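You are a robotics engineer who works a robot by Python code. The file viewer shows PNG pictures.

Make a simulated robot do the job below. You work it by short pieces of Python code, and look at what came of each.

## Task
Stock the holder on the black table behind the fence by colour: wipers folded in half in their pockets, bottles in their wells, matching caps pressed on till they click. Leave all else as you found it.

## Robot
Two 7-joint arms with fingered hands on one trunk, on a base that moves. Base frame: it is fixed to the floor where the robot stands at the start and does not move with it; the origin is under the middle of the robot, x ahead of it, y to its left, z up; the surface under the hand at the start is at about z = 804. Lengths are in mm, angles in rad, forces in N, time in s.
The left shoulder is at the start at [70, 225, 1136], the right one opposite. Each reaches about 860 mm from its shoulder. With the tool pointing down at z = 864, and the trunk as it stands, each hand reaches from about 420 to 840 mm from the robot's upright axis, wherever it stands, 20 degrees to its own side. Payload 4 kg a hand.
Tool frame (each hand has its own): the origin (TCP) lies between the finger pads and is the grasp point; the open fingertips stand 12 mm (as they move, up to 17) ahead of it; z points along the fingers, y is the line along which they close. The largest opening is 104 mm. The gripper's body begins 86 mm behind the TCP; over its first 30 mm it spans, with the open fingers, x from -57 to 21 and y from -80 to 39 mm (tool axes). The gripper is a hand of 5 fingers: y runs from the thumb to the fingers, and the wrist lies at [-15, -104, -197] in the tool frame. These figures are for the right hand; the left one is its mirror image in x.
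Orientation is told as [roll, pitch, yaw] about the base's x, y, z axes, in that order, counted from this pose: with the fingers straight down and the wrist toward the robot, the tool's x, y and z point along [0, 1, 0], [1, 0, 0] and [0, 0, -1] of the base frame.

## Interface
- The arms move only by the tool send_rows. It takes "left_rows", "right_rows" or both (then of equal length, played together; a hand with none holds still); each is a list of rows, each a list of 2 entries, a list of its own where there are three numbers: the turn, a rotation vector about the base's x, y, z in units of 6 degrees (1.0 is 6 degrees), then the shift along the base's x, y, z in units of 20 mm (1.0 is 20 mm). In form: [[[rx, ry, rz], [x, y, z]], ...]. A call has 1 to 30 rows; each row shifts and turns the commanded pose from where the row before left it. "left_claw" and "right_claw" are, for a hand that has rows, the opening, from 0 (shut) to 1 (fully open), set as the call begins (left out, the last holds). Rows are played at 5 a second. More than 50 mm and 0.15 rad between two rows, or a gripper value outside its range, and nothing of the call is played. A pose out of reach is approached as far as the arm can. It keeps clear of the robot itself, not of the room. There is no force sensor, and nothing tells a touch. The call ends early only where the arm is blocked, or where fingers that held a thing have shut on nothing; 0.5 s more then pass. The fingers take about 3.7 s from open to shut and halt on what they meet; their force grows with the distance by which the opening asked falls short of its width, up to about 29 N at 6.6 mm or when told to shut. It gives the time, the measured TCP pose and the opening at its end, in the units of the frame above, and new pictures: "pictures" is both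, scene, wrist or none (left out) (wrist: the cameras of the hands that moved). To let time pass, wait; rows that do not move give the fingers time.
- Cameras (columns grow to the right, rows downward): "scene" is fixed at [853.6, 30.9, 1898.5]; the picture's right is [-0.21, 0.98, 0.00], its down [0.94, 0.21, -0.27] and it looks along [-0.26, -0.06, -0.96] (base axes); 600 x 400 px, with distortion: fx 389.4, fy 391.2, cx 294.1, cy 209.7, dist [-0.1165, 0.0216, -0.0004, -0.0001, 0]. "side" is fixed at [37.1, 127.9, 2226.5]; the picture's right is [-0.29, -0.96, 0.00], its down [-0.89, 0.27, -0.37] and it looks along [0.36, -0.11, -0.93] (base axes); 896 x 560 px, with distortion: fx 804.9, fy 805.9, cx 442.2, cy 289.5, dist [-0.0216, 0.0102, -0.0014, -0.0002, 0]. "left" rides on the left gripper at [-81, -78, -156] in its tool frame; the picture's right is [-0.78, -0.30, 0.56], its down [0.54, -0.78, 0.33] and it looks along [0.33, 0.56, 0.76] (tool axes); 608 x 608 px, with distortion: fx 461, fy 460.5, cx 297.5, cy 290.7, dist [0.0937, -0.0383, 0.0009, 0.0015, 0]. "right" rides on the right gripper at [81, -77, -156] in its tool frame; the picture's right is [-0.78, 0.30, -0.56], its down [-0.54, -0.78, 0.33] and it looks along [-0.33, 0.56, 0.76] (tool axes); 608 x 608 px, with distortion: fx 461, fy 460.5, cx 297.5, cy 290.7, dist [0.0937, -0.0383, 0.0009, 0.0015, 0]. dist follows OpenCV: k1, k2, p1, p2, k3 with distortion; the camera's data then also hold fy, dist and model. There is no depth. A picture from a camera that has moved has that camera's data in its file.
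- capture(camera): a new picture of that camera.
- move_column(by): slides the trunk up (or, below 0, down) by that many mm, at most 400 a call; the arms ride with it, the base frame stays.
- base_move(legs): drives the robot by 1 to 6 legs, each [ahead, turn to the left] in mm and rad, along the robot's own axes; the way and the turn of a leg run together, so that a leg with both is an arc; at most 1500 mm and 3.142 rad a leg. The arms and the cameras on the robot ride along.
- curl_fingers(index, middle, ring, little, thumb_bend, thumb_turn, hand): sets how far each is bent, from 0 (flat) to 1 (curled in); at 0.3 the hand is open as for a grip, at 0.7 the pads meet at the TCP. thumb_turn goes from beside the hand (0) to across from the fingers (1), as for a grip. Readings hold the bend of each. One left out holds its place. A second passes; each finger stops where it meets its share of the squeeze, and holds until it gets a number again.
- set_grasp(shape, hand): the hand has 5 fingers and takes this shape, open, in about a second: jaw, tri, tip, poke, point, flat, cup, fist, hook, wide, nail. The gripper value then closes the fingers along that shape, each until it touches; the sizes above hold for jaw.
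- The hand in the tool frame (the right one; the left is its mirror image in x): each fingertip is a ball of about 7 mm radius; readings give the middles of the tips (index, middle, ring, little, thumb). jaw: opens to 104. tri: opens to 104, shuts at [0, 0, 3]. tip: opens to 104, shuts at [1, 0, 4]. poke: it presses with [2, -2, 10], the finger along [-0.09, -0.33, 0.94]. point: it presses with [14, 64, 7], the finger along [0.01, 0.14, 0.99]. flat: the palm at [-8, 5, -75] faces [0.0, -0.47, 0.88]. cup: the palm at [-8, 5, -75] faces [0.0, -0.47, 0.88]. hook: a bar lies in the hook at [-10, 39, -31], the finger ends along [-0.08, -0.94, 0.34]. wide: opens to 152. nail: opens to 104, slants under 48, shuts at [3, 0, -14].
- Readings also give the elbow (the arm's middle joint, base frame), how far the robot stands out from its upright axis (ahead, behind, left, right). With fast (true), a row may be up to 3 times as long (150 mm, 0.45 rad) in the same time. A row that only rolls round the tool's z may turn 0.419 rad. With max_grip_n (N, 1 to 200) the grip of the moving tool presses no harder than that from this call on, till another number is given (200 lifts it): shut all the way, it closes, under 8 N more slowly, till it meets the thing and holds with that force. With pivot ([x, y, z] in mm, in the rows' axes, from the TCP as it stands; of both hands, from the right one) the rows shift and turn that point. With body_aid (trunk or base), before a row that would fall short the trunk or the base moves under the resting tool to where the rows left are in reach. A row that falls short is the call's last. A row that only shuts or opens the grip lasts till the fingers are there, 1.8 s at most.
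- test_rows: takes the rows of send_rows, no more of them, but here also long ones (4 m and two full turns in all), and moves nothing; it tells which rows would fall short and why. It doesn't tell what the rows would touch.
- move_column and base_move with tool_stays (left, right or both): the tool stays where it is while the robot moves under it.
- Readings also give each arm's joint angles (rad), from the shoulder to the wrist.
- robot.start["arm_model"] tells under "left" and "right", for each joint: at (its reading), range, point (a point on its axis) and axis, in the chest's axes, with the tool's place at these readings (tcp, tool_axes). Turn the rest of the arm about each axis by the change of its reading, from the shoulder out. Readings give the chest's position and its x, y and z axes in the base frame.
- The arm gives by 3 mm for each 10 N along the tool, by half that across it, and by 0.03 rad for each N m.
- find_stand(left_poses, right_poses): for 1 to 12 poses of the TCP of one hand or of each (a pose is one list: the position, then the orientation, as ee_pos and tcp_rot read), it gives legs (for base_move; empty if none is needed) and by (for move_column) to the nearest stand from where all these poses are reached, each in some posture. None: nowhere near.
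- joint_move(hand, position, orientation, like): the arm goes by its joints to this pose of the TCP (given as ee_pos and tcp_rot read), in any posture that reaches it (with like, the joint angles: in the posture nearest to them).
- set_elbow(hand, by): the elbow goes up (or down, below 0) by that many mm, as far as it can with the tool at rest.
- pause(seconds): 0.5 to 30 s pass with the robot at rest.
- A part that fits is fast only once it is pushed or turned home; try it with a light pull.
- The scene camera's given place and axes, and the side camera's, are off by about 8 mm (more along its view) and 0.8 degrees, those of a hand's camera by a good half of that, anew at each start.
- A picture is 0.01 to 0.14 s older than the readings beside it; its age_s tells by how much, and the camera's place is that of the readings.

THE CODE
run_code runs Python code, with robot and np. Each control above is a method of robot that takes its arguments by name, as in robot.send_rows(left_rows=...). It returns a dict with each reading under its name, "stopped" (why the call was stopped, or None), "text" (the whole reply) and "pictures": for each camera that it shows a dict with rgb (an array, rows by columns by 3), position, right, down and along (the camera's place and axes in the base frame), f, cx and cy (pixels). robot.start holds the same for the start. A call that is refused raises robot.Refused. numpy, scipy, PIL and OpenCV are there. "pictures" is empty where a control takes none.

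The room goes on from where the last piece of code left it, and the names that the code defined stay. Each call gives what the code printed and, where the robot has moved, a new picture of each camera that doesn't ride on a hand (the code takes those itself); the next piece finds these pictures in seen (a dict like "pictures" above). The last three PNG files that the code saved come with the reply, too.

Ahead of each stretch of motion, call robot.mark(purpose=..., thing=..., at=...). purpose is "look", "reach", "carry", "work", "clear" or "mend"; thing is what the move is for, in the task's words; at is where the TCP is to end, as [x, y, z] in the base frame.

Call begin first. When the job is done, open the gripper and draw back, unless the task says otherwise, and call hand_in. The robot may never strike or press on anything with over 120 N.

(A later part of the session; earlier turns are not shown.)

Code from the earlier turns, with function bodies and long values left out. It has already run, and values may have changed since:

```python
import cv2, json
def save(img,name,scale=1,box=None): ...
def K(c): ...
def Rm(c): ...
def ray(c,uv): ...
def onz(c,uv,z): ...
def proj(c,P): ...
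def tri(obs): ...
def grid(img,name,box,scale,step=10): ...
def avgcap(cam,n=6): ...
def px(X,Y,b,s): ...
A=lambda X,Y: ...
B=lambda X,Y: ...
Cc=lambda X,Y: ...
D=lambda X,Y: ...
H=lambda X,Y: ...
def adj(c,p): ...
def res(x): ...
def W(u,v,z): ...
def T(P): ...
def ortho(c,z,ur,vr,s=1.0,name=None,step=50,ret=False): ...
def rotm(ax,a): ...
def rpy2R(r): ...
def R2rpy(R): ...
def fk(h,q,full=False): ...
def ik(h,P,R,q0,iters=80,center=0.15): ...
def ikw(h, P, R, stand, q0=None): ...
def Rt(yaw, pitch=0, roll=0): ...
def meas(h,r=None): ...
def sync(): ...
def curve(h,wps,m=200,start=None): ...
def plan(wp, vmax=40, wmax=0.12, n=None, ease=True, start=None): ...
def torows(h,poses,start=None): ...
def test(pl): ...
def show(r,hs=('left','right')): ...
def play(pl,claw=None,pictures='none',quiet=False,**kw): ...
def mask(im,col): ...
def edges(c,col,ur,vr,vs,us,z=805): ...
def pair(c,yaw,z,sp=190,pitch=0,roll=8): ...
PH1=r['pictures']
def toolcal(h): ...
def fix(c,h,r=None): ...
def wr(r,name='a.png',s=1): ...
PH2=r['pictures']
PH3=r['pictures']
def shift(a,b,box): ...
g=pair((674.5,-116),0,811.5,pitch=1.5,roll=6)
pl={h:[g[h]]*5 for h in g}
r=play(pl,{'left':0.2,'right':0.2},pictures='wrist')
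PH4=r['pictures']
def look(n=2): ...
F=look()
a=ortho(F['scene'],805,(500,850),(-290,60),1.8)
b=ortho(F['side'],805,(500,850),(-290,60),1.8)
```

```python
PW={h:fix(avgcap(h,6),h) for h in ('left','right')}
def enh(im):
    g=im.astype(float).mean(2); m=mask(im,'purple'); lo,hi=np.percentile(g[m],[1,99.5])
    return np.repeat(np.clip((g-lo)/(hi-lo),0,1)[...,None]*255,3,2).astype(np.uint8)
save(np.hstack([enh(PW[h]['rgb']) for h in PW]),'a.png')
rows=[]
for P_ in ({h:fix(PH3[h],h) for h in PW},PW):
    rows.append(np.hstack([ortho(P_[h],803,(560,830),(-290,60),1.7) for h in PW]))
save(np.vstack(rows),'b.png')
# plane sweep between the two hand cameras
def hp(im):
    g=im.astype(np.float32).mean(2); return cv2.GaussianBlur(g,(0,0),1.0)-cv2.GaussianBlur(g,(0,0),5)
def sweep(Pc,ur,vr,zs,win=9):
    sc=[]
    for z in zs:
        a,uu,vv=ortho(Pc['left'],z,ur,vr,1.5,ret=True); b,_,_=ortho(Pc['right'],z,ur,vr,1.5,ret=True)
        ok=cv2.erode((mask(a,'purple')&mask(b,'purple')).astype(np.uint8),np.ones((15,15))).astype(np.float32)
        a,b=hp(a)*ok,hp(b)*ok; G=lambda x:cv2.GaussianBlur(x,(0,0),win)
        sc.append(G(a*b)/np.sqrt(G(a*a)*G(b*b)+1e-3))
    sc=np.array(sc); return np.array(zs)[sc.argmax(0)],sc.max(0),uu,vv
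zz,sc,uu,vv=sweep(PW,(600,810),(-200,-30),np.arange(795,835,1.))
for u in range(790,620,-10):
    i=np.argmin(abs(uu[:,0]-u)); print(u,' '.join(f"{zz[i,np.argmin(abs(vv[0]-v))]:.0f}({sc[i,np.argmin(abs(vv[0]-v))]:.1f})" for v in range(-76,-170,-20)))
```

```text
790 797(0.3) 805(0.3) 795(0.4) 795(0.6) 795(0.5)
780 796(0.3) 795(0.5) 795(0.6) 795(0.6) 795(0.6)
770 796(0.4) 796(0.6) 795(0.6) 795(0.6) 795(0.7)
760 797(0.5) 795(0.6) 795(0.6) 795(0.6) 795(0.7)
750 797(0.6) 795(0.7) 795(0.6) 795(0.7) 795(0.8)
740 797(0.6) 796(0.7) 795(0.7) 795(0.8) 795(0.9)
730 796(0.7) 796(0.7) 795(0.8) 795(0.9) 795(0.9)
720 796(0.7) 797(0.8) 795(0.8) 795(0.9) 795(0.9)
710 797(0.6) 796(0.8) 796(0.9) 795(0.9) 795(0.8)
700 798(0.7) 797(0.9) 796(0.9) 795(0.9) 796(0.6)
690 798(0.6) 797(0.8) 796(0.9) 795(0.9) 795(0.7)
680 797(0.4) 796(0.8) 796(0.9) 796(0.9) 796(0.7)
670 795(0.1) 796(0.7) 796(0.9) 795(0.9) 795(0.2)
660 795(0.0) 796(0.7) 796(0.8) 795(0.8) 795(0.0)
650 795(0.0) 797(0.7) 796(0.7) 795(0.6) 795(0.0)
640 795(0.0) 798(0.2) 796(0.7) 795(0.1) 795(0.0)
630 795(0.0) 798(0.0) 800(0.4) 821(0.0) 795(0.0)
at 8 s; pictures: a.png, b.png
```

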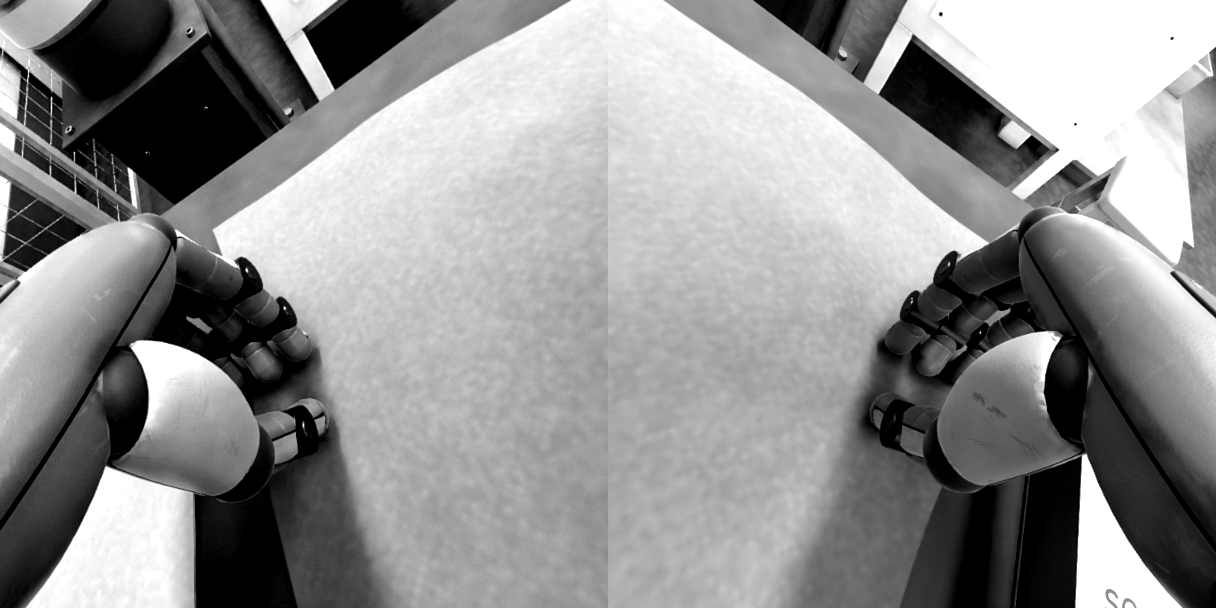

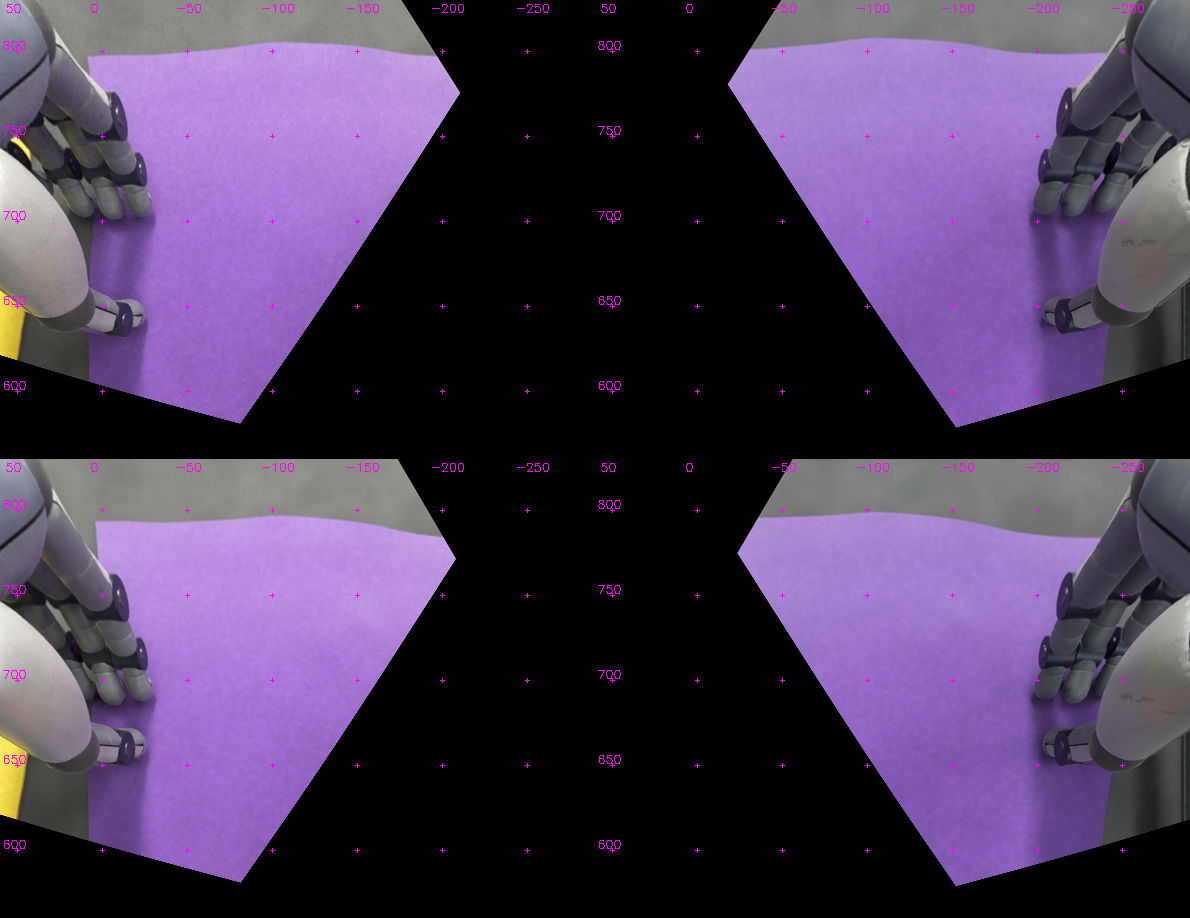

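```python
P4={h:fix(PH4[h],h) for h in PW}
save(np.hstack([ortho(P4[h],803,(560,830),(-290,60),1.9) for h in PW]),'a.png')
for Pc in (P4,PW):
  zz,sc,uu,vv=sweep(Pc,(600,810),(-200,-30),np.arange(785,830,.5),7)
  for u in range(770,640,-8):
    i=np.argmin(abs(uu[:,0]-u)); print(u,' '.join(f"{zz[i,np.argmin(abs(vv[0]-v))]:.0f}({sc[i,np.argmin(abs(vv[0]-v))]:.1f})" for v in range(-76,-170,-20)))
  print()
r=robot.test_rows(left_rows=[[[0,0,0],[0,0,0]]],right_rows=[[[0,0,0],[0,0,0]]]); print(r['text']); print(r.keys())
save(np.hstack([PW['left']['rgb'][240:500,170:400],PW['right']['rgb'][240:500,200:430]]),'b.png',3)
```

```text
770 795(0.4) 796(0.5) 794(0.5) 794(0.5) 792(0.6)
762 796(0.3) 826(0.4) 792(0.6) 794(0.6) 793(0.6)
754 796(0.4) 794(0.5) 795(0.5) 794(0.6) 794(0.6)
746 798(0.5) 796(0.5) 796(0.5) 794(0.6) 794(0.7)
738 799(0.5) 797(0.6) 795(0.5) 794(0.7) 793(0.8)
730 796(0.5) 796(0.6) 794(0.8) 794(0.8) 794(0.8)
722 796(0.7) 796(0.7) 796(0.8) 794(0.8) 794(0.8)
714 797(0.6) 797(0.7) 796(0.8) 795(0.8) 794(0.8)
706 798(0.7) 799(0.8) 797(0.9) 796(0.9) 796(0.8)
698 800(0.7) 800(0.9) 798(0.9) 798(0.9) 800(0.8)
690 801(0.6) 800(0.9) 798(0.9) 797(0.9) 798(0.6)
682 816(0.5) 798(0.8) 798(0.9) 797(0.8) 822(0.5)
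674 794(0.0) 798(0.7) 796(0.9) 796(0.9) 824(0.0)
666 795(0.0) 796(0.8) 796(0.9) 796(0.9) 794(0.0)
658 824(0.0) 796(0.7) 796(0.8) 796(0.8) 794(0.0)
650 785(0.0) 798(0.4) 795(0.7) 794(0.3) 785(0.0)
642 785(0.0) 795(0.0) 798(0.7) 794(0.0) 785(0.0)

770 796(0.5) 796(0.6) 792(0.6) 794(0.6) 792(0.8)
762 798(0.5) 796(0.5) 793(0.7) 794(0.7) 793(0.8)
754 798(0.5) 794(0.7) 794(0.7) 794(0.7) 794(0.8)
746 797(0.6) 794(0.7) 796(0.7) 794(0.8) 794(0.8)
738 796(0.6) 796(0.7) 794(0.7) 794(0.9) 794(0.9)
730 796(0.7) 796(0.7) 795(0.8) 794(0.9) 794(0.9)
722 796(0.8) 797(0.8) 794(0.8) 795(0.9) 794(0.9)
714 796(0.6) 798(0.8) 796(0.8) 796(0.9) 794(0.8)
706 798(0.7) 796(0.8) 796(0.9) 796(0.9) 795(0.6)
698 798(0.8) 796(0.9) 796(0.9) 795(0.9) 796(0.5)
690 798(0.6) 796(0.9) 797(0.9) 796(0.9) 796(0.6)
682 796(0.3) 797(0.8) 796(0.9) 796(0.9) 796(0.7)
674 794(0.0) 796(0.8) 796(0.9) 796(0.9) 798(0.1)
666 796(0.0) 795(0.8) 796(0.9) 796(0.9) 794(0.0)
658 822(0.0) 796(0.7) 796(0.8) 795(0.6) 794(0.0)
650 785(0.0) 798(0.5) 796(0.7) 794(0.3) 785(0.0)
642 785(0.0) 798(0.0) 798(0.7) 793(0.0) 785(0.0)

every row is in reach
left fingertips at the last pose, as now bent (base frame): [[642.0, 262.0, 810.0], [632.0, 277.0, 809.0], [628.0, 293.0, 810.0], [622.0, 309.0, 820.0], [609.0, 254.0, 809.0]]
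right fingertips at the last pose, as now bent (base frame): [[715.0, 101.0, 809.0], [720.0, 85.0, 808.0], [730.0, 72.0, 809.0], [737.0, 56.0, 820.0], [687.0, 82.0, 809.0]]
dict_keys(['stopped', 'text', 'every row is in reach', 'left fingertips at the last pose, as now bent (base frame)', 'right fingertips at the last pose, as now bent (base frame)', 'pictures'])
at 8 s; pictures: scene, side, a.png, b.png
```

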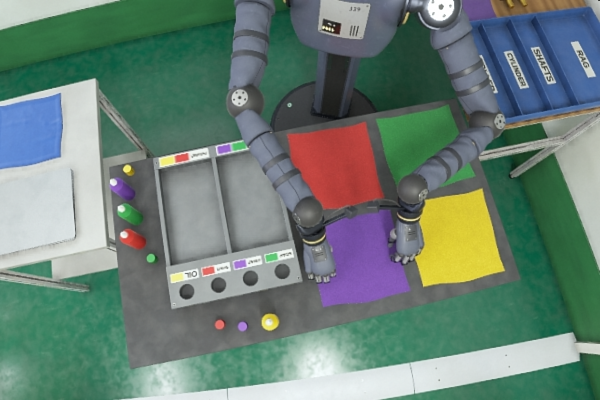

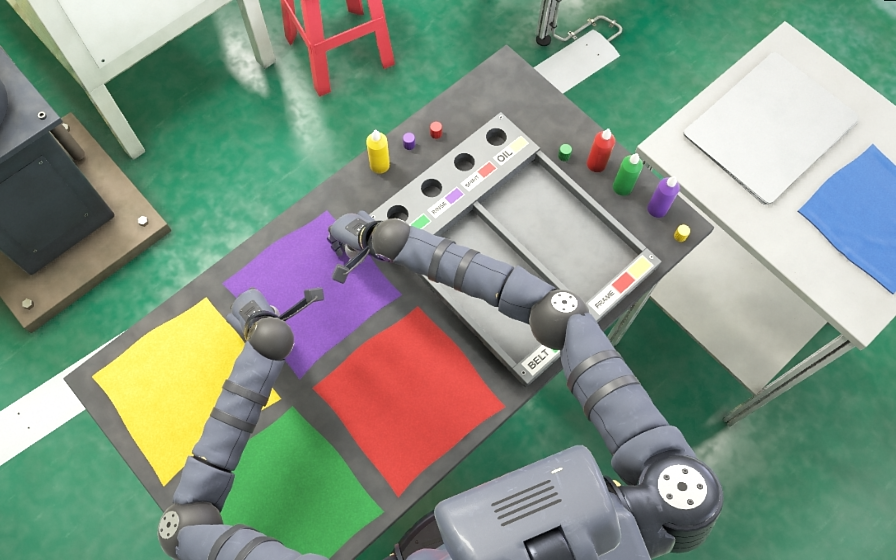

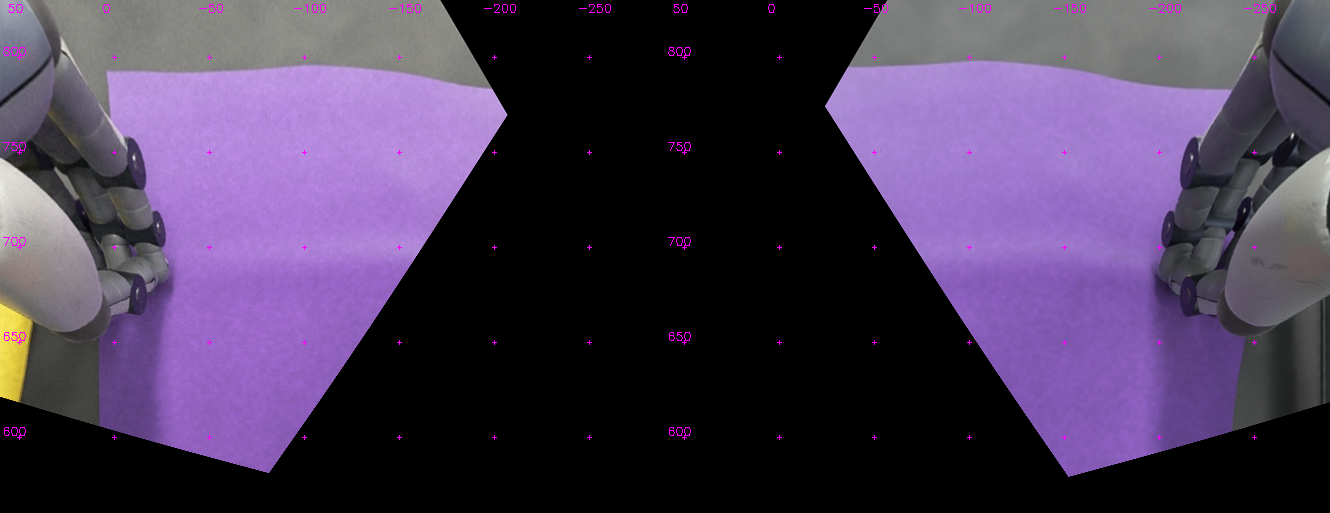

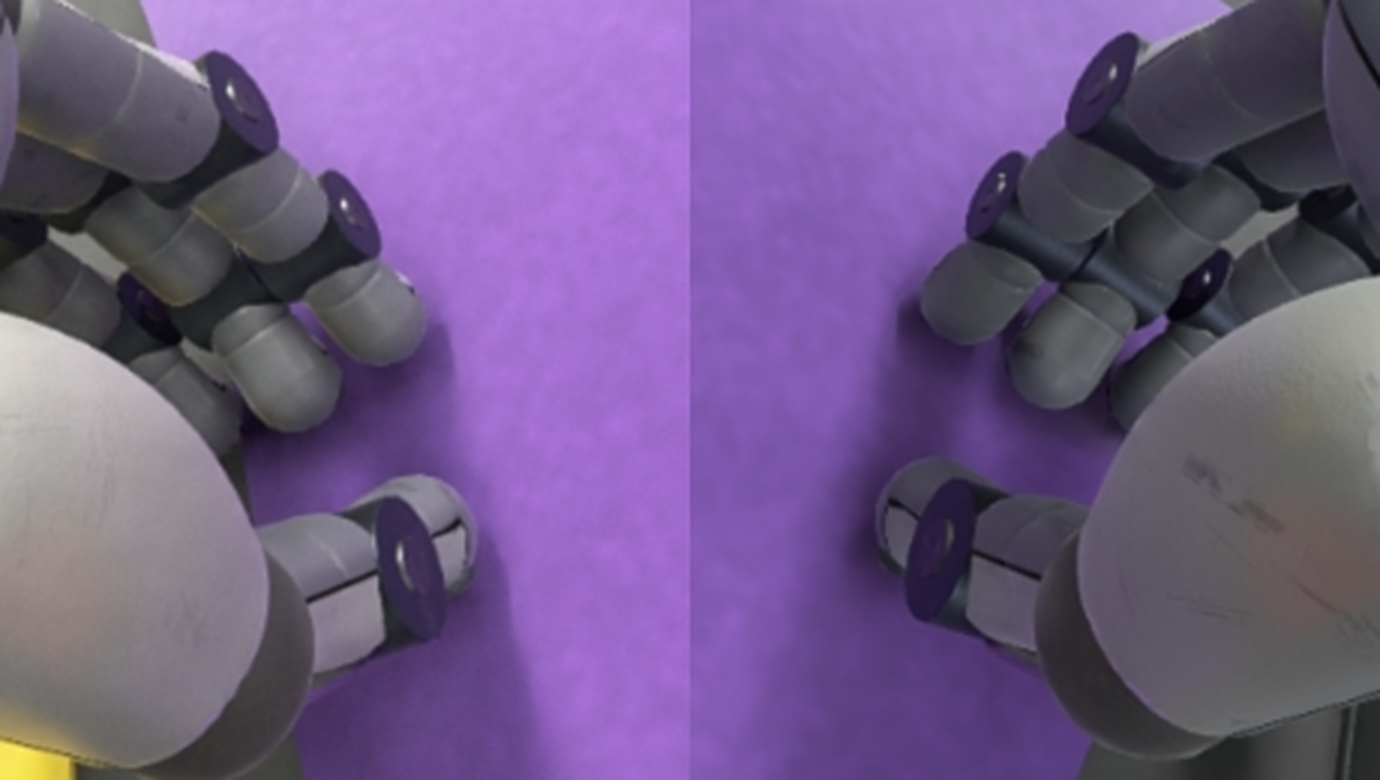

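```python
g=pair((674.5,-116),0,811,pitch=4,roll=6)
robot.mark(purpose='reach',thing='purple wiper',at=g['right'][0].round().tolist())
r=play({h:[g[h]]*7 for h in g},{'left':0,'right':0},pictures='wrist',max_grip_n=10)
for h in g: print(r[h+'_bend'],r[h+'_fingertips'])
PH5=r['pictures']
save(np.hstack([PH5['left']['rgb'][200:500,170:470],PH5['right']['rgb'][200:500,130:430]]),'a.png',2.2)
```

```text
t 9.6 stopped None base [0.7, -0.3, 0.001] chest z 1136.1
  left T [675.5 -20.8 813. ] off [1.  0.2 2. ] rot off [ 0.1 -0.3  0. ] w 0.0 q [0.796, 0.745, -0.906, 1.702, 0.412, -1.33, 1.225] elbow [417. 290. 968.]
  right T [ 675.8 -210.5  813.1] off [1.3 0.5 2.1] rot off [-0.  -0.2  0. ] w 0.0 q [1.271, -0.002, -1.445, 0.819, 1.011, -0.766, 0.545] elbow [ 267. -346. 1041.]
[0.71, 0.72, 0.72, 0.72, 0.68, 1.0] [[-5.6, 1.8, 4.0], [11.0, 1.0, 1.9], [26.9, -0.1, 1.1], [42.7, 1.3, -11.8], [2.0, -6.5, 0.9]]
[0.71, 0.71, 0.72, 0.72, 0.69, 1.0] [[7.6, 1.4, 4.1], [-10.6, 0.6, 4.0], [-28.2, 0.4, -0.1], [-42.8, 2.1, -12.1], [-1.0, -7.5, 2.2]]
at 10 s; pictures: scene, side, a.png
```

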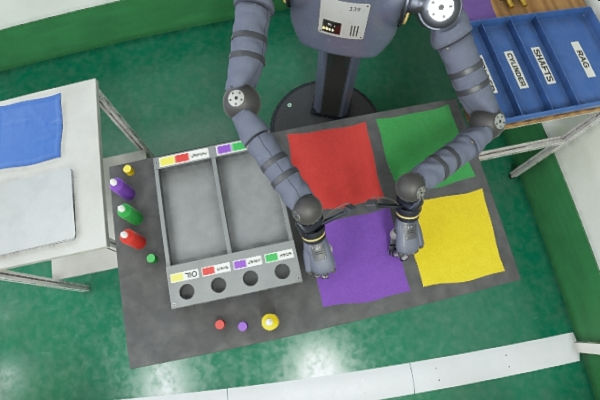

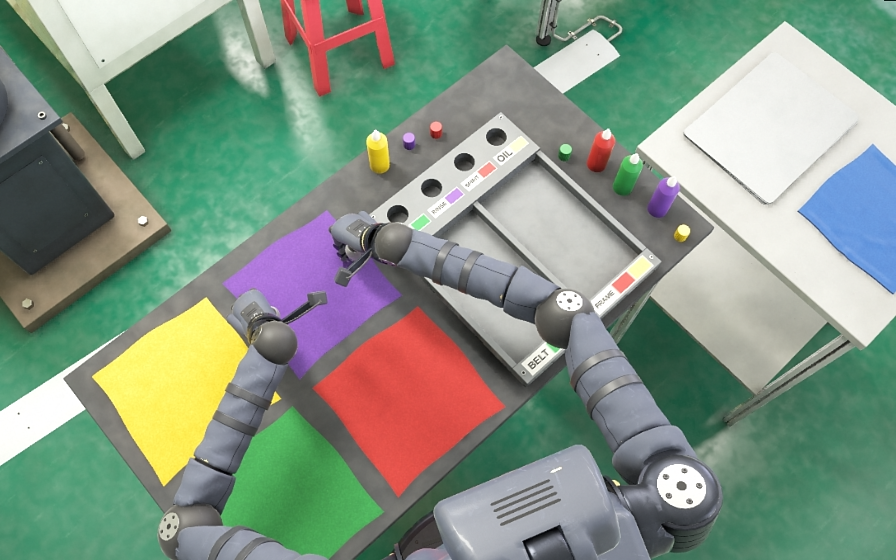

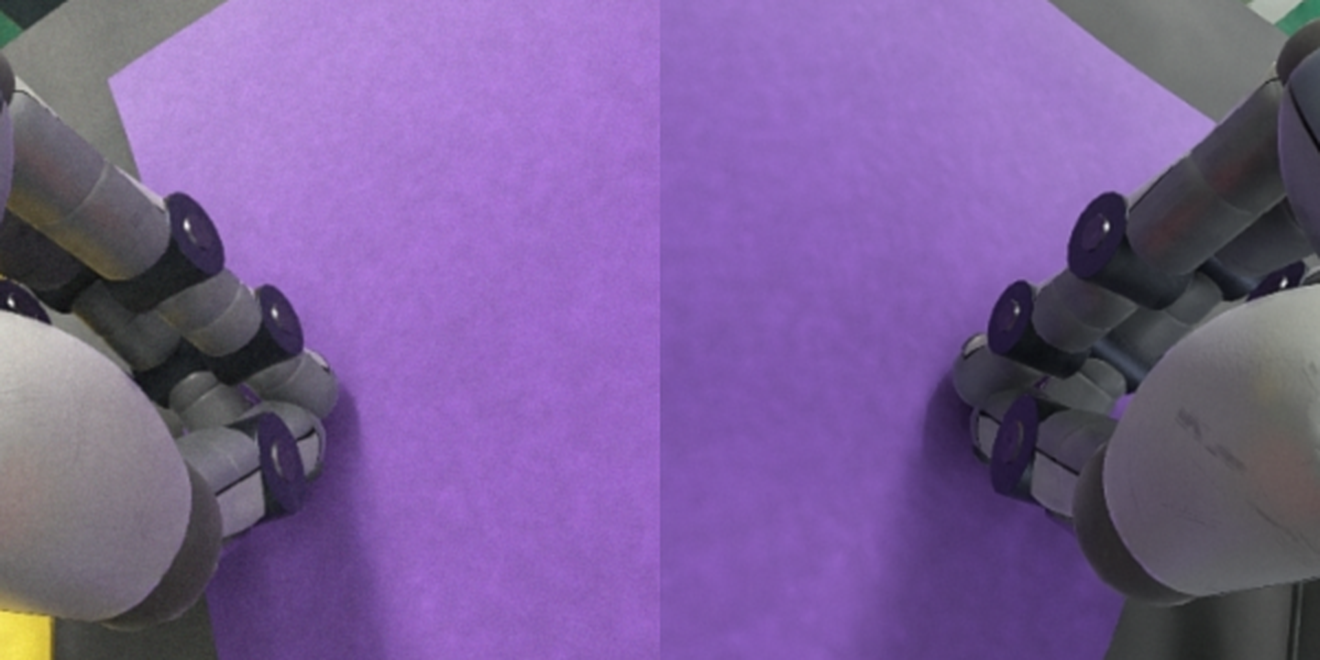

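```python
g=pair((674.5,-116),0,835,pitch=4,roll=6)
robot.mark(purpose='work',thing='purple wiper',at=g['right'][0].round().tolist())
r=play(plan({h:[g[h]] for h in g},n=3),pictures='wrist')
for h in g: print(r[h+'_bend'],r[h+'_fingertips'])
wr(r)
```

```text
t 10.7 stopped None base [0.7, -0.3, 0.001] chest z 1136.0
  left T [674.7 -20.4 835.3] off [0.2 0.6 0.3] rot off [ 0.1 -0.2  0. ] w 0.0 q [0.824, 0.754, -0.885, 1.733, 0.445, -1.381, 1.208] elbow [421. 290. 975.]
  right T [ 674.1 -211.2  834.9] off [-0.4 -0.2 -0.1] rot off [-0.1  0.1 -0.1] w 0.0 q [1.3, 0.019, -1.429, 0.871, 1.012, -0.817, 0.562] elbow [ 266. -353. 1050.]
[0.7, 0.72, 0.71, 0.71, 0.69, 1.0] [[-5.6, 1.8, 4.0], [10.4, 1.2, 2.8], [27.0, 2.3, 0.6], [43.3, 6.1, -11.3], [0.9, -6.2, 2.4]]
[0.71, 0.71, 0.71, 0.71, 0.71, 1.0] [[6.5, 2.6, 4.4], [-11.2, 1.7, 3.3], [-27.7, 2.7, 0.2], [-43.1, 4.7, -12.1], [-1.4, -5.7, 1.8]]
at 11 s; pictures: scene, side, a.png
```

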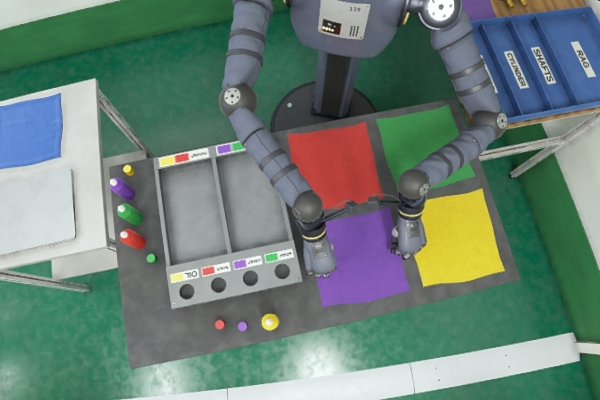

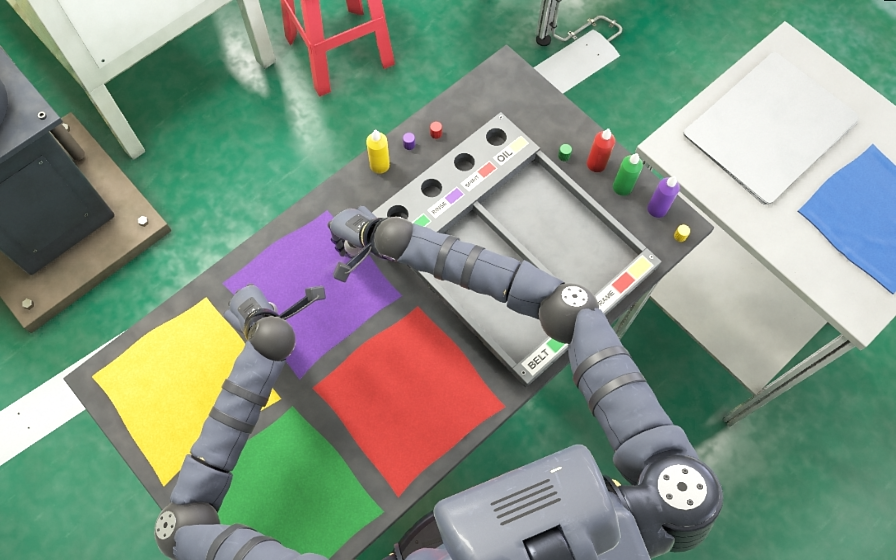

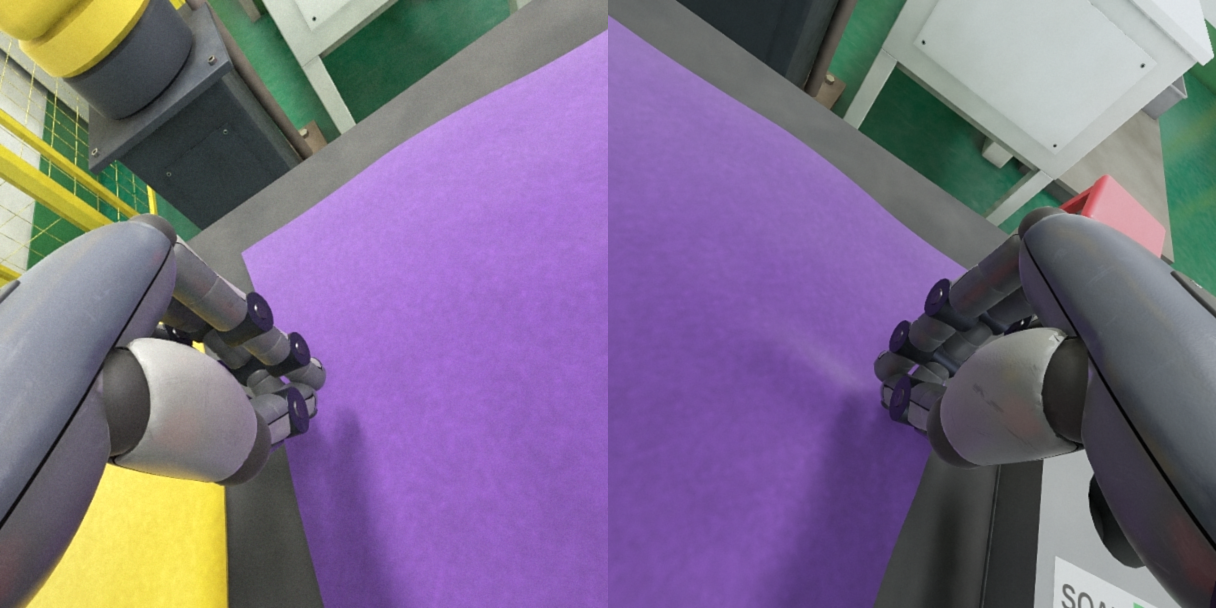

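```python
P6={h:fix(avgcap(h,6),h) for h in ('left','right')}
P1={h:fix(PH1[h],h) for h in P6}
save(np.hstack([ortho(P6[h],803,(560,830),(-290,60),1.9) for h in P6]),'a.png')
save(np.hstack([P6['left']['rgb'][250:550,170:470],P6['right']['rgb'][250:550,130:430]]),'b.png',2.2)
def flow(c0,c1,pts,col='purple',z=803,half=9,rng=22,s=2):
    ur=(540,830);vr=(-290,60)
    a,uu,vv=ortho(c0,z,ur,vr,s,ret=True); b,_,_=ortho(c1,z,ur,vr,s,ret=True)
    A_,B_=hp(a),hp(b); ma=cv2.erode(mask(a,col).astype(np.uint8),np.ones((9,9))); mb=cv2.erode(mask(b,col).astype(np.uint8),np.ones((13,13))); B_=B_*mb
    out=[]
    for u,v in pts:
        i=int((ur[1]-u)*s); j=int((vr[1]-v)*s); k=half*s; m=rng*s
        if ma[i-k:i+k,j-k:j+k].min()==0: out.append(None); continue
        res=cv2.matchTemplate(B_[max(0,i-k-m):i+k+m,j-k-12:j+k+12],A_[i-k:i+k,j-k:j+k],cv2.TM_CCOEFF_NORMED)
        _,mx,_,(x,y)=cv2.minMaxLoc(res); out.append((-(y-min(m,i-k))/s,-(x-12)/s,mx))
    return out
for h,vs in (('left',[-25,-45,-70,-100]),('right',[-130,-160,-185,-205])):
    print(h,vs)
    for u in range(780,600,-12):
        print(u,' | '.join('   --    ' if o is None else f"{o[0]:5.1f},{o[1]:4.1f} ({o[2]:.1f})" for o in flow(P1[h],P6[h],[(u,v) for v in vs])))
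```

```text
left [-25, -45, -70, -100]
780  -5.5,-4.5 (0.6) |  -6.5,-4.5 (0.6) |  -7.5,-4.5 (0.8) |  -9.0,-4.0 (0.7)
768  -5.0,-3.5 (0.6) |  -6.5,-4.0 (0.7) |  -7.5,-3.5 (0.7) |  -9.0,-3.5 (0.8)
756 -10.5, 3.0 (0.3) |  -6.5,-3.5 (0.7) |  -7.0,-3.5 (0.7) |  -8.5,-3.0 (0.8)
744    --     |  -6.0,-3.0 (0.8) |  -7.0,-3.0 (0.6) |  -8.5,-2.5 (0.7)
732    --     |  -5.5,-2.5 (0.8) |  -6.5,-2.5 (0.7) |  -8.0,-2.0 (0.7)
720    --     |  -5.0,-2.0 (0.8) |  -6.0,-1.5 (0.7) |  -7.0,-1.5 (0.8)
708  17.0, 4.0 (0.2) |  -4.5,-1.5 (0.8) |  -5.5,-1.5 (0.8) |  -6.5,-1.0 (0.8)
696  -4.0,-1.0 (0.4) |  -4.5,-1.0 (0.8) |  -5.0,-1.0 (0.7) |  -6.0,-1.0 (0.9)
684 -18.5,-2.5 (0.6) |  -4.0,-1.0 (0.8) |  -4.5,-1.0 (0.7) |  -5.5,-0.5 (0.8)
672 -18.0,-2.5 (0.6) |  -3.5,-0.5 (0.8) |  -4.0,-0.5 (0.8) |  -4.5,-0.5 (0.8)
660 -18.5,-3.0 (0.5) |  -3.0, 0.0 (0.8) |  -3.5, 0.0 (0.8) |  -4.0, 0.0 (0.9)
648   0.5,-6.0 (0.4) |  -2.5, 0.0 (0.9) |  -3.0, 0.0 (0.9) |  -3.0, 0.0 (0.8)
636  -1.5, 0.0 (0.6) |  -2.0, 0.0 (0.8) |  -2.5, 0.0 (0.9) |  -2.5, 0.5 (0.8)
624  -1.5, 0.0 (0.7) |  -1.5, 0.0 (0.9) |  -1.5, 0.5 (0.8) |    --    
612  -1.0, 0.5 (0.7) |  -1.0, 0.5 (0.8) |  -1.5, 0.5 (0.8) |    --    
right [-130, -160, -185, -205]
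780 -10.0,-5.0 (0.9) | -11.5,-4.5 (0.9) | -12.5,-5.0 (0.8) | -14.0,-5.0 (0.6)
768  -9.5,-4.0 (0.9) | -11.0,-4.0 (0.9) | -12.5,-4.0 (0.9) |    --    
756  -9.5,-4.0 (0.8) | -10.5,-3.5 (0.8) | -12.0,-3.5 (0.9) |    --    
744  -8.5,-3.0 (0.9) | -10.5,-3.0 (0.8) | -12.0,-3.0 (0.9) |    --    
732  -8.0,-2.5 (0.9) | -10.0,-2.5 (0.9) | -11.5,-2.0 (0.8) |    --    
720  -7.5,-2.0 (0.9) |  -9.5,-2.0 (0.9) | -11.0,-2.0 (0.9) |    --    
708  -7.0,-2.0 (0.9) |  -9.0,-2.0 (0.8) | -10.5,-2.0 (0.8) |  -7.5, 2.0 (0.4)
696  -6.5,-1.5 (0.9) |  -7.0,-1.5 (0.7) |  -9.0,-1.5 (0.6) |  -2.0, 4.0 (0.4)
684  -6.0,-1.5 (0.9) |  -5.5,-1.5 (0.8) |  -6.0,-2.0 (0.4) | -15.0,-1.5 (0.6)
672  -5.5,-1.0 (0.9) |  -5.0,-1.0 (0.9) |  -5.5,-1.5 (0.9) |  -6.5,-1.0 (0.7)
660  -4.5,-1.0 (0.9) |  -5.5,-1.0 (0.9) |  -5.5,-1.0 (0.8) |    --    
648  -4.0,-0.5 (0.9) |  -4.5,-0.5 (0.8) |  -5.0,-0.5 (0.9) |    --    
636  -3.0,-0.5 (0.6) |  -4.0, 0.0 (0.9) |  -4.0,-0.5 (0.9) |  -5.0, 0.0 (0.8)
624    --     |  -3.0, 0.0 (0.9) |  -3.5, 0.0 (0.9) |  -4.0, 0.0 (0.8)
612    --     |  -3.0, 0.0 (0.8) |  -3.0, 0.5 (0.9) |  -3.5, 0.5 (0.8)
at 11 s; pictures: a.png, b.png
```

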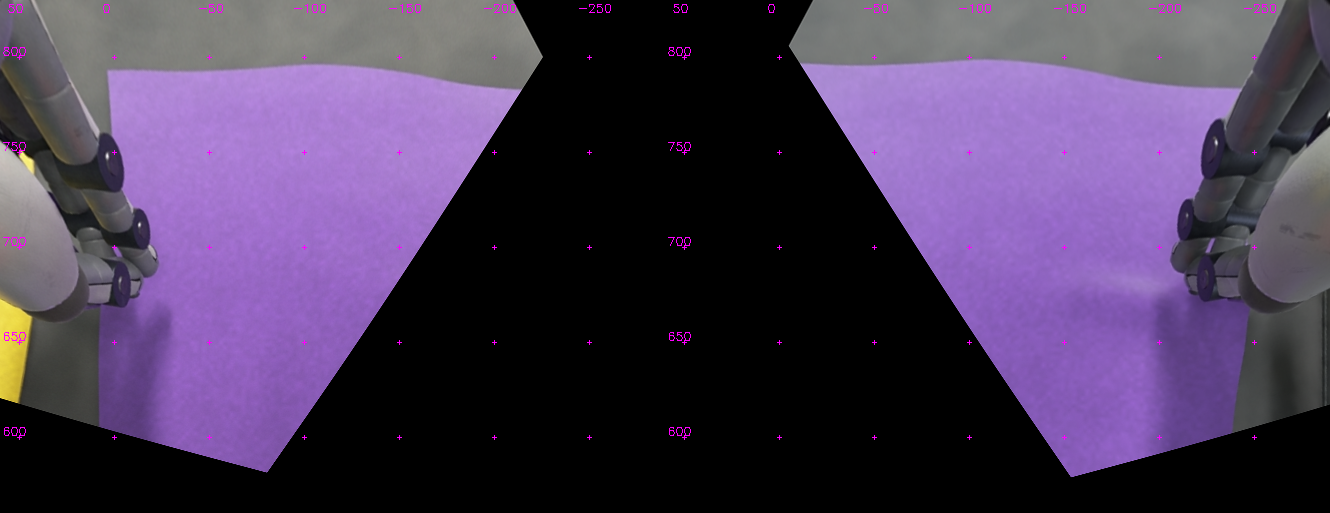

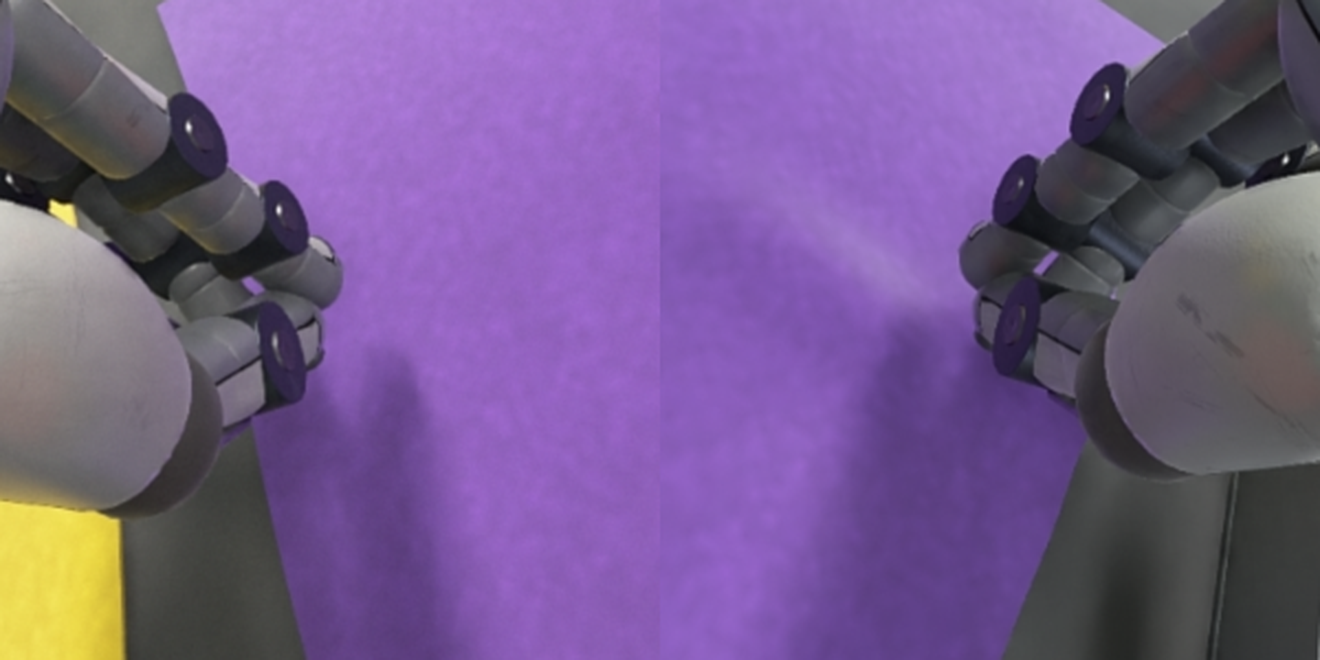

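```python
P5={h:fix(PH5[h],h) for h in P6}; P3={h:fix(PH3[h],h) for h in P6}
for nm,Pa,Pb in (('hover->pressed',P1,P3),('pressed->snap',P3,P4),('snap->settled',P4,PW),('settled->shut',PW,P5),('shut->lifted',P5,P6)):
    print(nm)
    for u in range(770,600,-15):
        o=flow(Pa['left'],Pb['left'],[(u,v) for v in (-45,-80)],half=8,rng=16)+flow(Pa['right'],Pb['right'],[(u,v) for v in (-150,-185)],half=8,rng=16)
        print(u,' | '.join('      --       ' if x is None else f"{x[0]:5.1f},{x[1]:4.1f} ({x[2]:.1f})" for x in o))
```

```text
hover->pressed
770  -0.5, 0.0 (0.6) |  -0.5, 0.0 (0.6) |   0.0, 0.0 (0.9) |   0.0, 0.5 (0.9)
755  -0.5,-0.5 (0.6) |  -0.5, 0.0 (0.7) |   0.0, 0.0 (0.9) |   0.0, 0.5 (0.8)
740  -0.5,-0.5 (0.8) |  -0.5, 0.0 (0.5) |   0.0, 0.0 (0.9) |  -0.5, 0.0 (0.9)
725  -0.5,-0.5 (0.7) |  -0.5, 0.0 (0.7) |   0.0, 0.0 (0.9) |   0.0, 0.5 (0.9)
710   0.0,-0.5 (0.7) |  -0.5, 0.0 (0.7) |   0.0, 0.0 (0.9) |   0.0, 0.5 (0.8)
695   0.0, 0.0 (0.8) |   0.0, 0.0 (0.8) |   0.0, 0.0 (0.9) |   0.0, 0.5 (0.7)
680   0.0,-0.5 (0.7) |   0.0, 0.0 (0.7) |   0.0, 0.0 (0.9) |   0.0, 0.0 (0.9)
665   0.0,-0.5 (0.8) |   0.0,-0.5 (0.8) |   0.0, 0.0 (0.9) |   0.0, 0.0 (0.9)
650   0.0, 0.0 (0.8) |   0.0, 0.0 (0.8) |   0.0, 0.0 (0.9) |   0.0, 0.5 (0.9)
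635   0.0,-0.5 (0.8) |   0.0, 0.0 (0.9) |   0.0, 0.0 (0.9) |   0.0, 0.0 (0.9)
620   0.0, 0.0 (0.8) |   0.0, 0.0 (0.8) |   0.0, 0.0 (1.0) |   0.0, 0.0 (0.9)
605   0.0,-0.5 (0.8) |   0.0, 0.0 (0.8) |   0.0, 0.0 (0.8) |   0.0, 0.0 (0.9)
pressed->snap
770  -7.0,-3.5 (0.6) |  -8.0,-3.5 (0.5) | -11.5,-3.0 (0.9) | -13.0,-3.0 (0.9)
755  -6.5,-3.0 (0.6) |  -8.0,-2.5 (0.7) | -10.5,-2.5 (0.8) | -13.0,-2.5 (0.8)
740  -6.0,-2.0 (0.7) |  -7.5,-2.0 (0.6) | -10.0,-1.5 (0.8) | -12.5,-1.5 (0.8)
725  -5.5,-1.0 (0.7) |  -7.0,-1.5 (0.7) |  -9.5,-1.5 (0.9) | -12.0,-1.0 (0.8)
710  -5.0,-1.0 (0.6) |  -5.5,-0.5 (0.7) |  -7.5,-1.0 (0.7) | -10.0,-1.0 (0.6)
695  -4.0,-0.5 (0.8) |  -4.0,-0.5 (0.7) |  -5.5,-0.5 (0.8) |  -7.5,-1.0 (0.8)
680  -3.5, 0.0 (0.8) |  -3.5, 0.0 (0.7) |  -5.5,-0.5 (0.9) |  -6.5,-0.5 (0.9)
665  -3.0, 0.0 (0.8) |  -3.0, 0.5 (0.8) |  -4.5, 0.0 (0.9) |  -5.5, 0.0 (0.8)
650  -2.5, 0.0 (0.8) |  -2.5, 0.0 (0.8) |  -3.5, 0.0 (0.9) |  -4.0, 0.0 (0.9)
635  -2.0, 0.0 (0.8) |  -2.0, 0.5 (0.9) |  -3.0, 0.0 (0.9) |  -3.0, 0.0 (0.9)
620  -1.0, 0.0 (0.8) |  -1.5, 0.5 (0.8) |  -2.0, 0.5 (0.9) |  -2.0, 0.0 (0.9)
605  -1.0, 0.5 (0.8) |  -1.0, 0.5 (0.9) |       --        |  -1.5, 0.5 (0.9)
snap->settled
770   1.5, 0.0 (0.7) |   1.0, 0.0 (0.8) |   1.0, 0.0 (0.9) |   1.0, 0.0 (0.9)
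755   1.0, 0.5 (0.7) |   1.0, 0.0 (0.6) |   1.0, 0.0 (0.9) |   1.0, 0.0 (0.9)
740   1.0, 0.0 (0.8) |   1.0, 0.0 (0.8) |   1.5, 0.0 (0.9) |   1.0, 0.0 (0.9)
725   1.5, 0.0 (0.8) |   1.0, 0.0 (0.8) |   1.5, 0.0 (0.9) |   1.0, 0.0 (0.9)
710   1.0, 0.0 (0.8) |   1.0, 0.0 (0.8) |   1.5, 0.0 (0.9) |   1.0, 0.0 (0.9)
695   0.5, 0.0 (0.8) |   0.0, 0.0 (0.8) |  -0.5, 0.0 (0.8) |   0.0, 0.5 (0.8)
680   0.0, 0.0 (0.9) |   0.0, 0.0 (0.8) |   0.0, 0.0 (0.9) |   0.0, 0.5 (0.9)
665   0.0, 0.0 (0.9) |   0.0, 0.0 (0.9) |   0.5, 0.0 (0.9) |   0.5, 0.0 (0.9)
650   0.0, 0.0 (0.9) |   0.5, 0.0 (0.9) |   0.5, 0.0 (0.9) |   0.5, 0.0 (0.9)
635   0.5, 0.0 (0.9) |   0.5, 0.0 (0.9) |   0.5, 0.0 (0.9) |   0.5, 0.0 (1.0)
620   0.5, 0.0 (0.9) |   0.5, 0.0 (0.9) |   0.5, 0.0 (1.0) |   0.5, 0.0 (0.9)
605   0.5, 0.0 (0.9) |   0.5, 0.0 (0.9) |       --        |   0.5, 0.0 (1.0)
settled->shut
770  -0.5,-0.5 (0.6) |  -0.5, 0.0 (0.8) |   0.0, 0.0 (0.9) |   0.0, 0.0 (0.9)
755  -1.0,-0.5 (0.8) |  -0.5, 0.0 (0.7) |   0.0, 0.0 (0.9) |   0.0,-0.5 (0.9)
740  -0.5, 0.0 (0.8) |  -0.5, 0.0 (0.7) |  -1.0, 0.0 (0.9) |   0.0,-0.5 (0.9)
725  -1.0,-0.5 (0.8) |  -0.5,-0.5 (0.8) |  -1.0,-0.5 (0.9) |  -0.5,-0.5 (0.9)
710  -1.0,-0.5 (0.8) |  -1.0,-0.5 (0.8) |  -1.0, 0.0 (0.9) |  -1.0,-0.5 (0.9)
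695  -1.0,-0.5 (0.8) |  -1.0,-0.5 (0.9) |  -1.5, 0.0 (0.9) |  -2.0,-0.5 (0.8)
680  -0.5,-0.5 (0.8) |  -1.0, 0.0 (0.8) |  -1.5, 0.0 (0.9) |  -2.5, 0.0 (0.8)
665   0.0, 0.0 (0.8) |  -0.5, 0.0 (0.9) |  -1.5, 0.0 (0.9) |  -1.5, 0.0 (0.9)
650   0.0, 0.0 (0.9) |  -0.5, 0.0 (0.9) |  -1.0, 0.0 (0.9) |  -1.5, 0.0 (0.9)
635  -0.5, 0.0 (0.9) |  -0.5, 0.0 (0.9) |  -1.0, 0.5 (0.9) |  -1.0, 0.5 (0.9)
620  -0.5, 0.0 (0.9) |  -0.5, 0.0 (0.9) |  -1.0, 0.5 (0.9) |  -1.0, 0.5 (0.9)
605   0.0, 0.0 (0.7) |  -0.5, 0.5 (0.9) |       --        |  -1.0, 0.5 (0.9)
shut->lifted
770   0.0, 0.0 (0.6) |   0.5,-0.5 (0.8) |   0.0,-1.0 (0.9) |   0.0,-1.5 (0.9)
755   0.5, 0.0 (0.7) |   0.0,-0.5 (0.6) |   0.0,-1.0 (0.9) |   0.0,-1.0 (0.9)
740   0.5,-0.5 (0.7) |   0.5, 0.0 (0.7) |   0.5,-1.0 (0.9) |   0.0,-1.0 (0.9)
725   0.5, 0.0 (0.8) |   0.0, 0.0 (0.8) |   0.5,-1.0 (0.9) |   0.0,-1.0 (0.9)
710   0.5, 0.0 (0.8) |   0.0, 0.0 (0.8) |   0.5,-1.0 (0.9) |   0.5,-0.5 (0.9)
695   0.5, 0.0 (0.8) |   0.0, 0.0 (0.9) |   0.5,-1.0 (0.9) |   0.5,-1.0 (0.9)
680   0.0, 0.0 (0.8) |   0.0, 0.0 (0.8) |   1.0,-1.0 (0.9) |   2.0,-1.5 (0.6)
665  -0.5, 0.0 (0.8) |   0.0, 0.0 (0.9) |   0.5,-1.0 (0.9) |   2.0,-1.5 (0.8)
650  -0.5, 0.0 (0.9) |  -0.5, 0.0 (0.9) |  -0.5,-1.0 (0.9) |   0.0,-1.0 (0.9)
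635  -0.5, 0.0 (0.9) |  -0.5, 0.0 (0.9) |  -0.5,-1.0 (0.9) |  -0.5,-1.0 (0.9)
620   0.0, 0.0 (0.9) |  -0.5, 0.0 (0.9) |  -0.5,-0.5 (0.9) |  -0.5,-0.5 (0.9)
605  -0.5, 0.0 (0.8) |   0.0, 0.0 (0.8) |       --        |  -0.5,-0.5 (0.9)
at 11 s; pictures: none, as the robot has not moved
```

```python
def lg(im):
    g=np.log(im.astype(np.float32).mean(2)+5); x=g-cv2.GaussianBlur(g,(0,0),25); return np.repeat(np.clip(128+x*700,0,255)[...,None],3,2).astype(np.uint8)
ims=[ortho(P_['right'],803,(590,740),(-270,-140),3.3,step=20) for P_ in (P3,P5,P6)]
ims2=[lg(ortho(P_['right'],803,(590,740),(-270,-140),3.3,ret=True)[0]) for P_ in (P3,P5,P6)]
save(np.vstack([np.hstack(ims),np.hstack(ims2)]),'a.png')
F=look(4)
save(np.hstack([F['scene']['rgb'][200:320,290:440].repeat(1,0)]),'b.png',7)
save(F['side']['rgb'][190:390,200:420],'c.png',5)
```

```text
at 11 s; pictures: a.png, b.png, c.png
```

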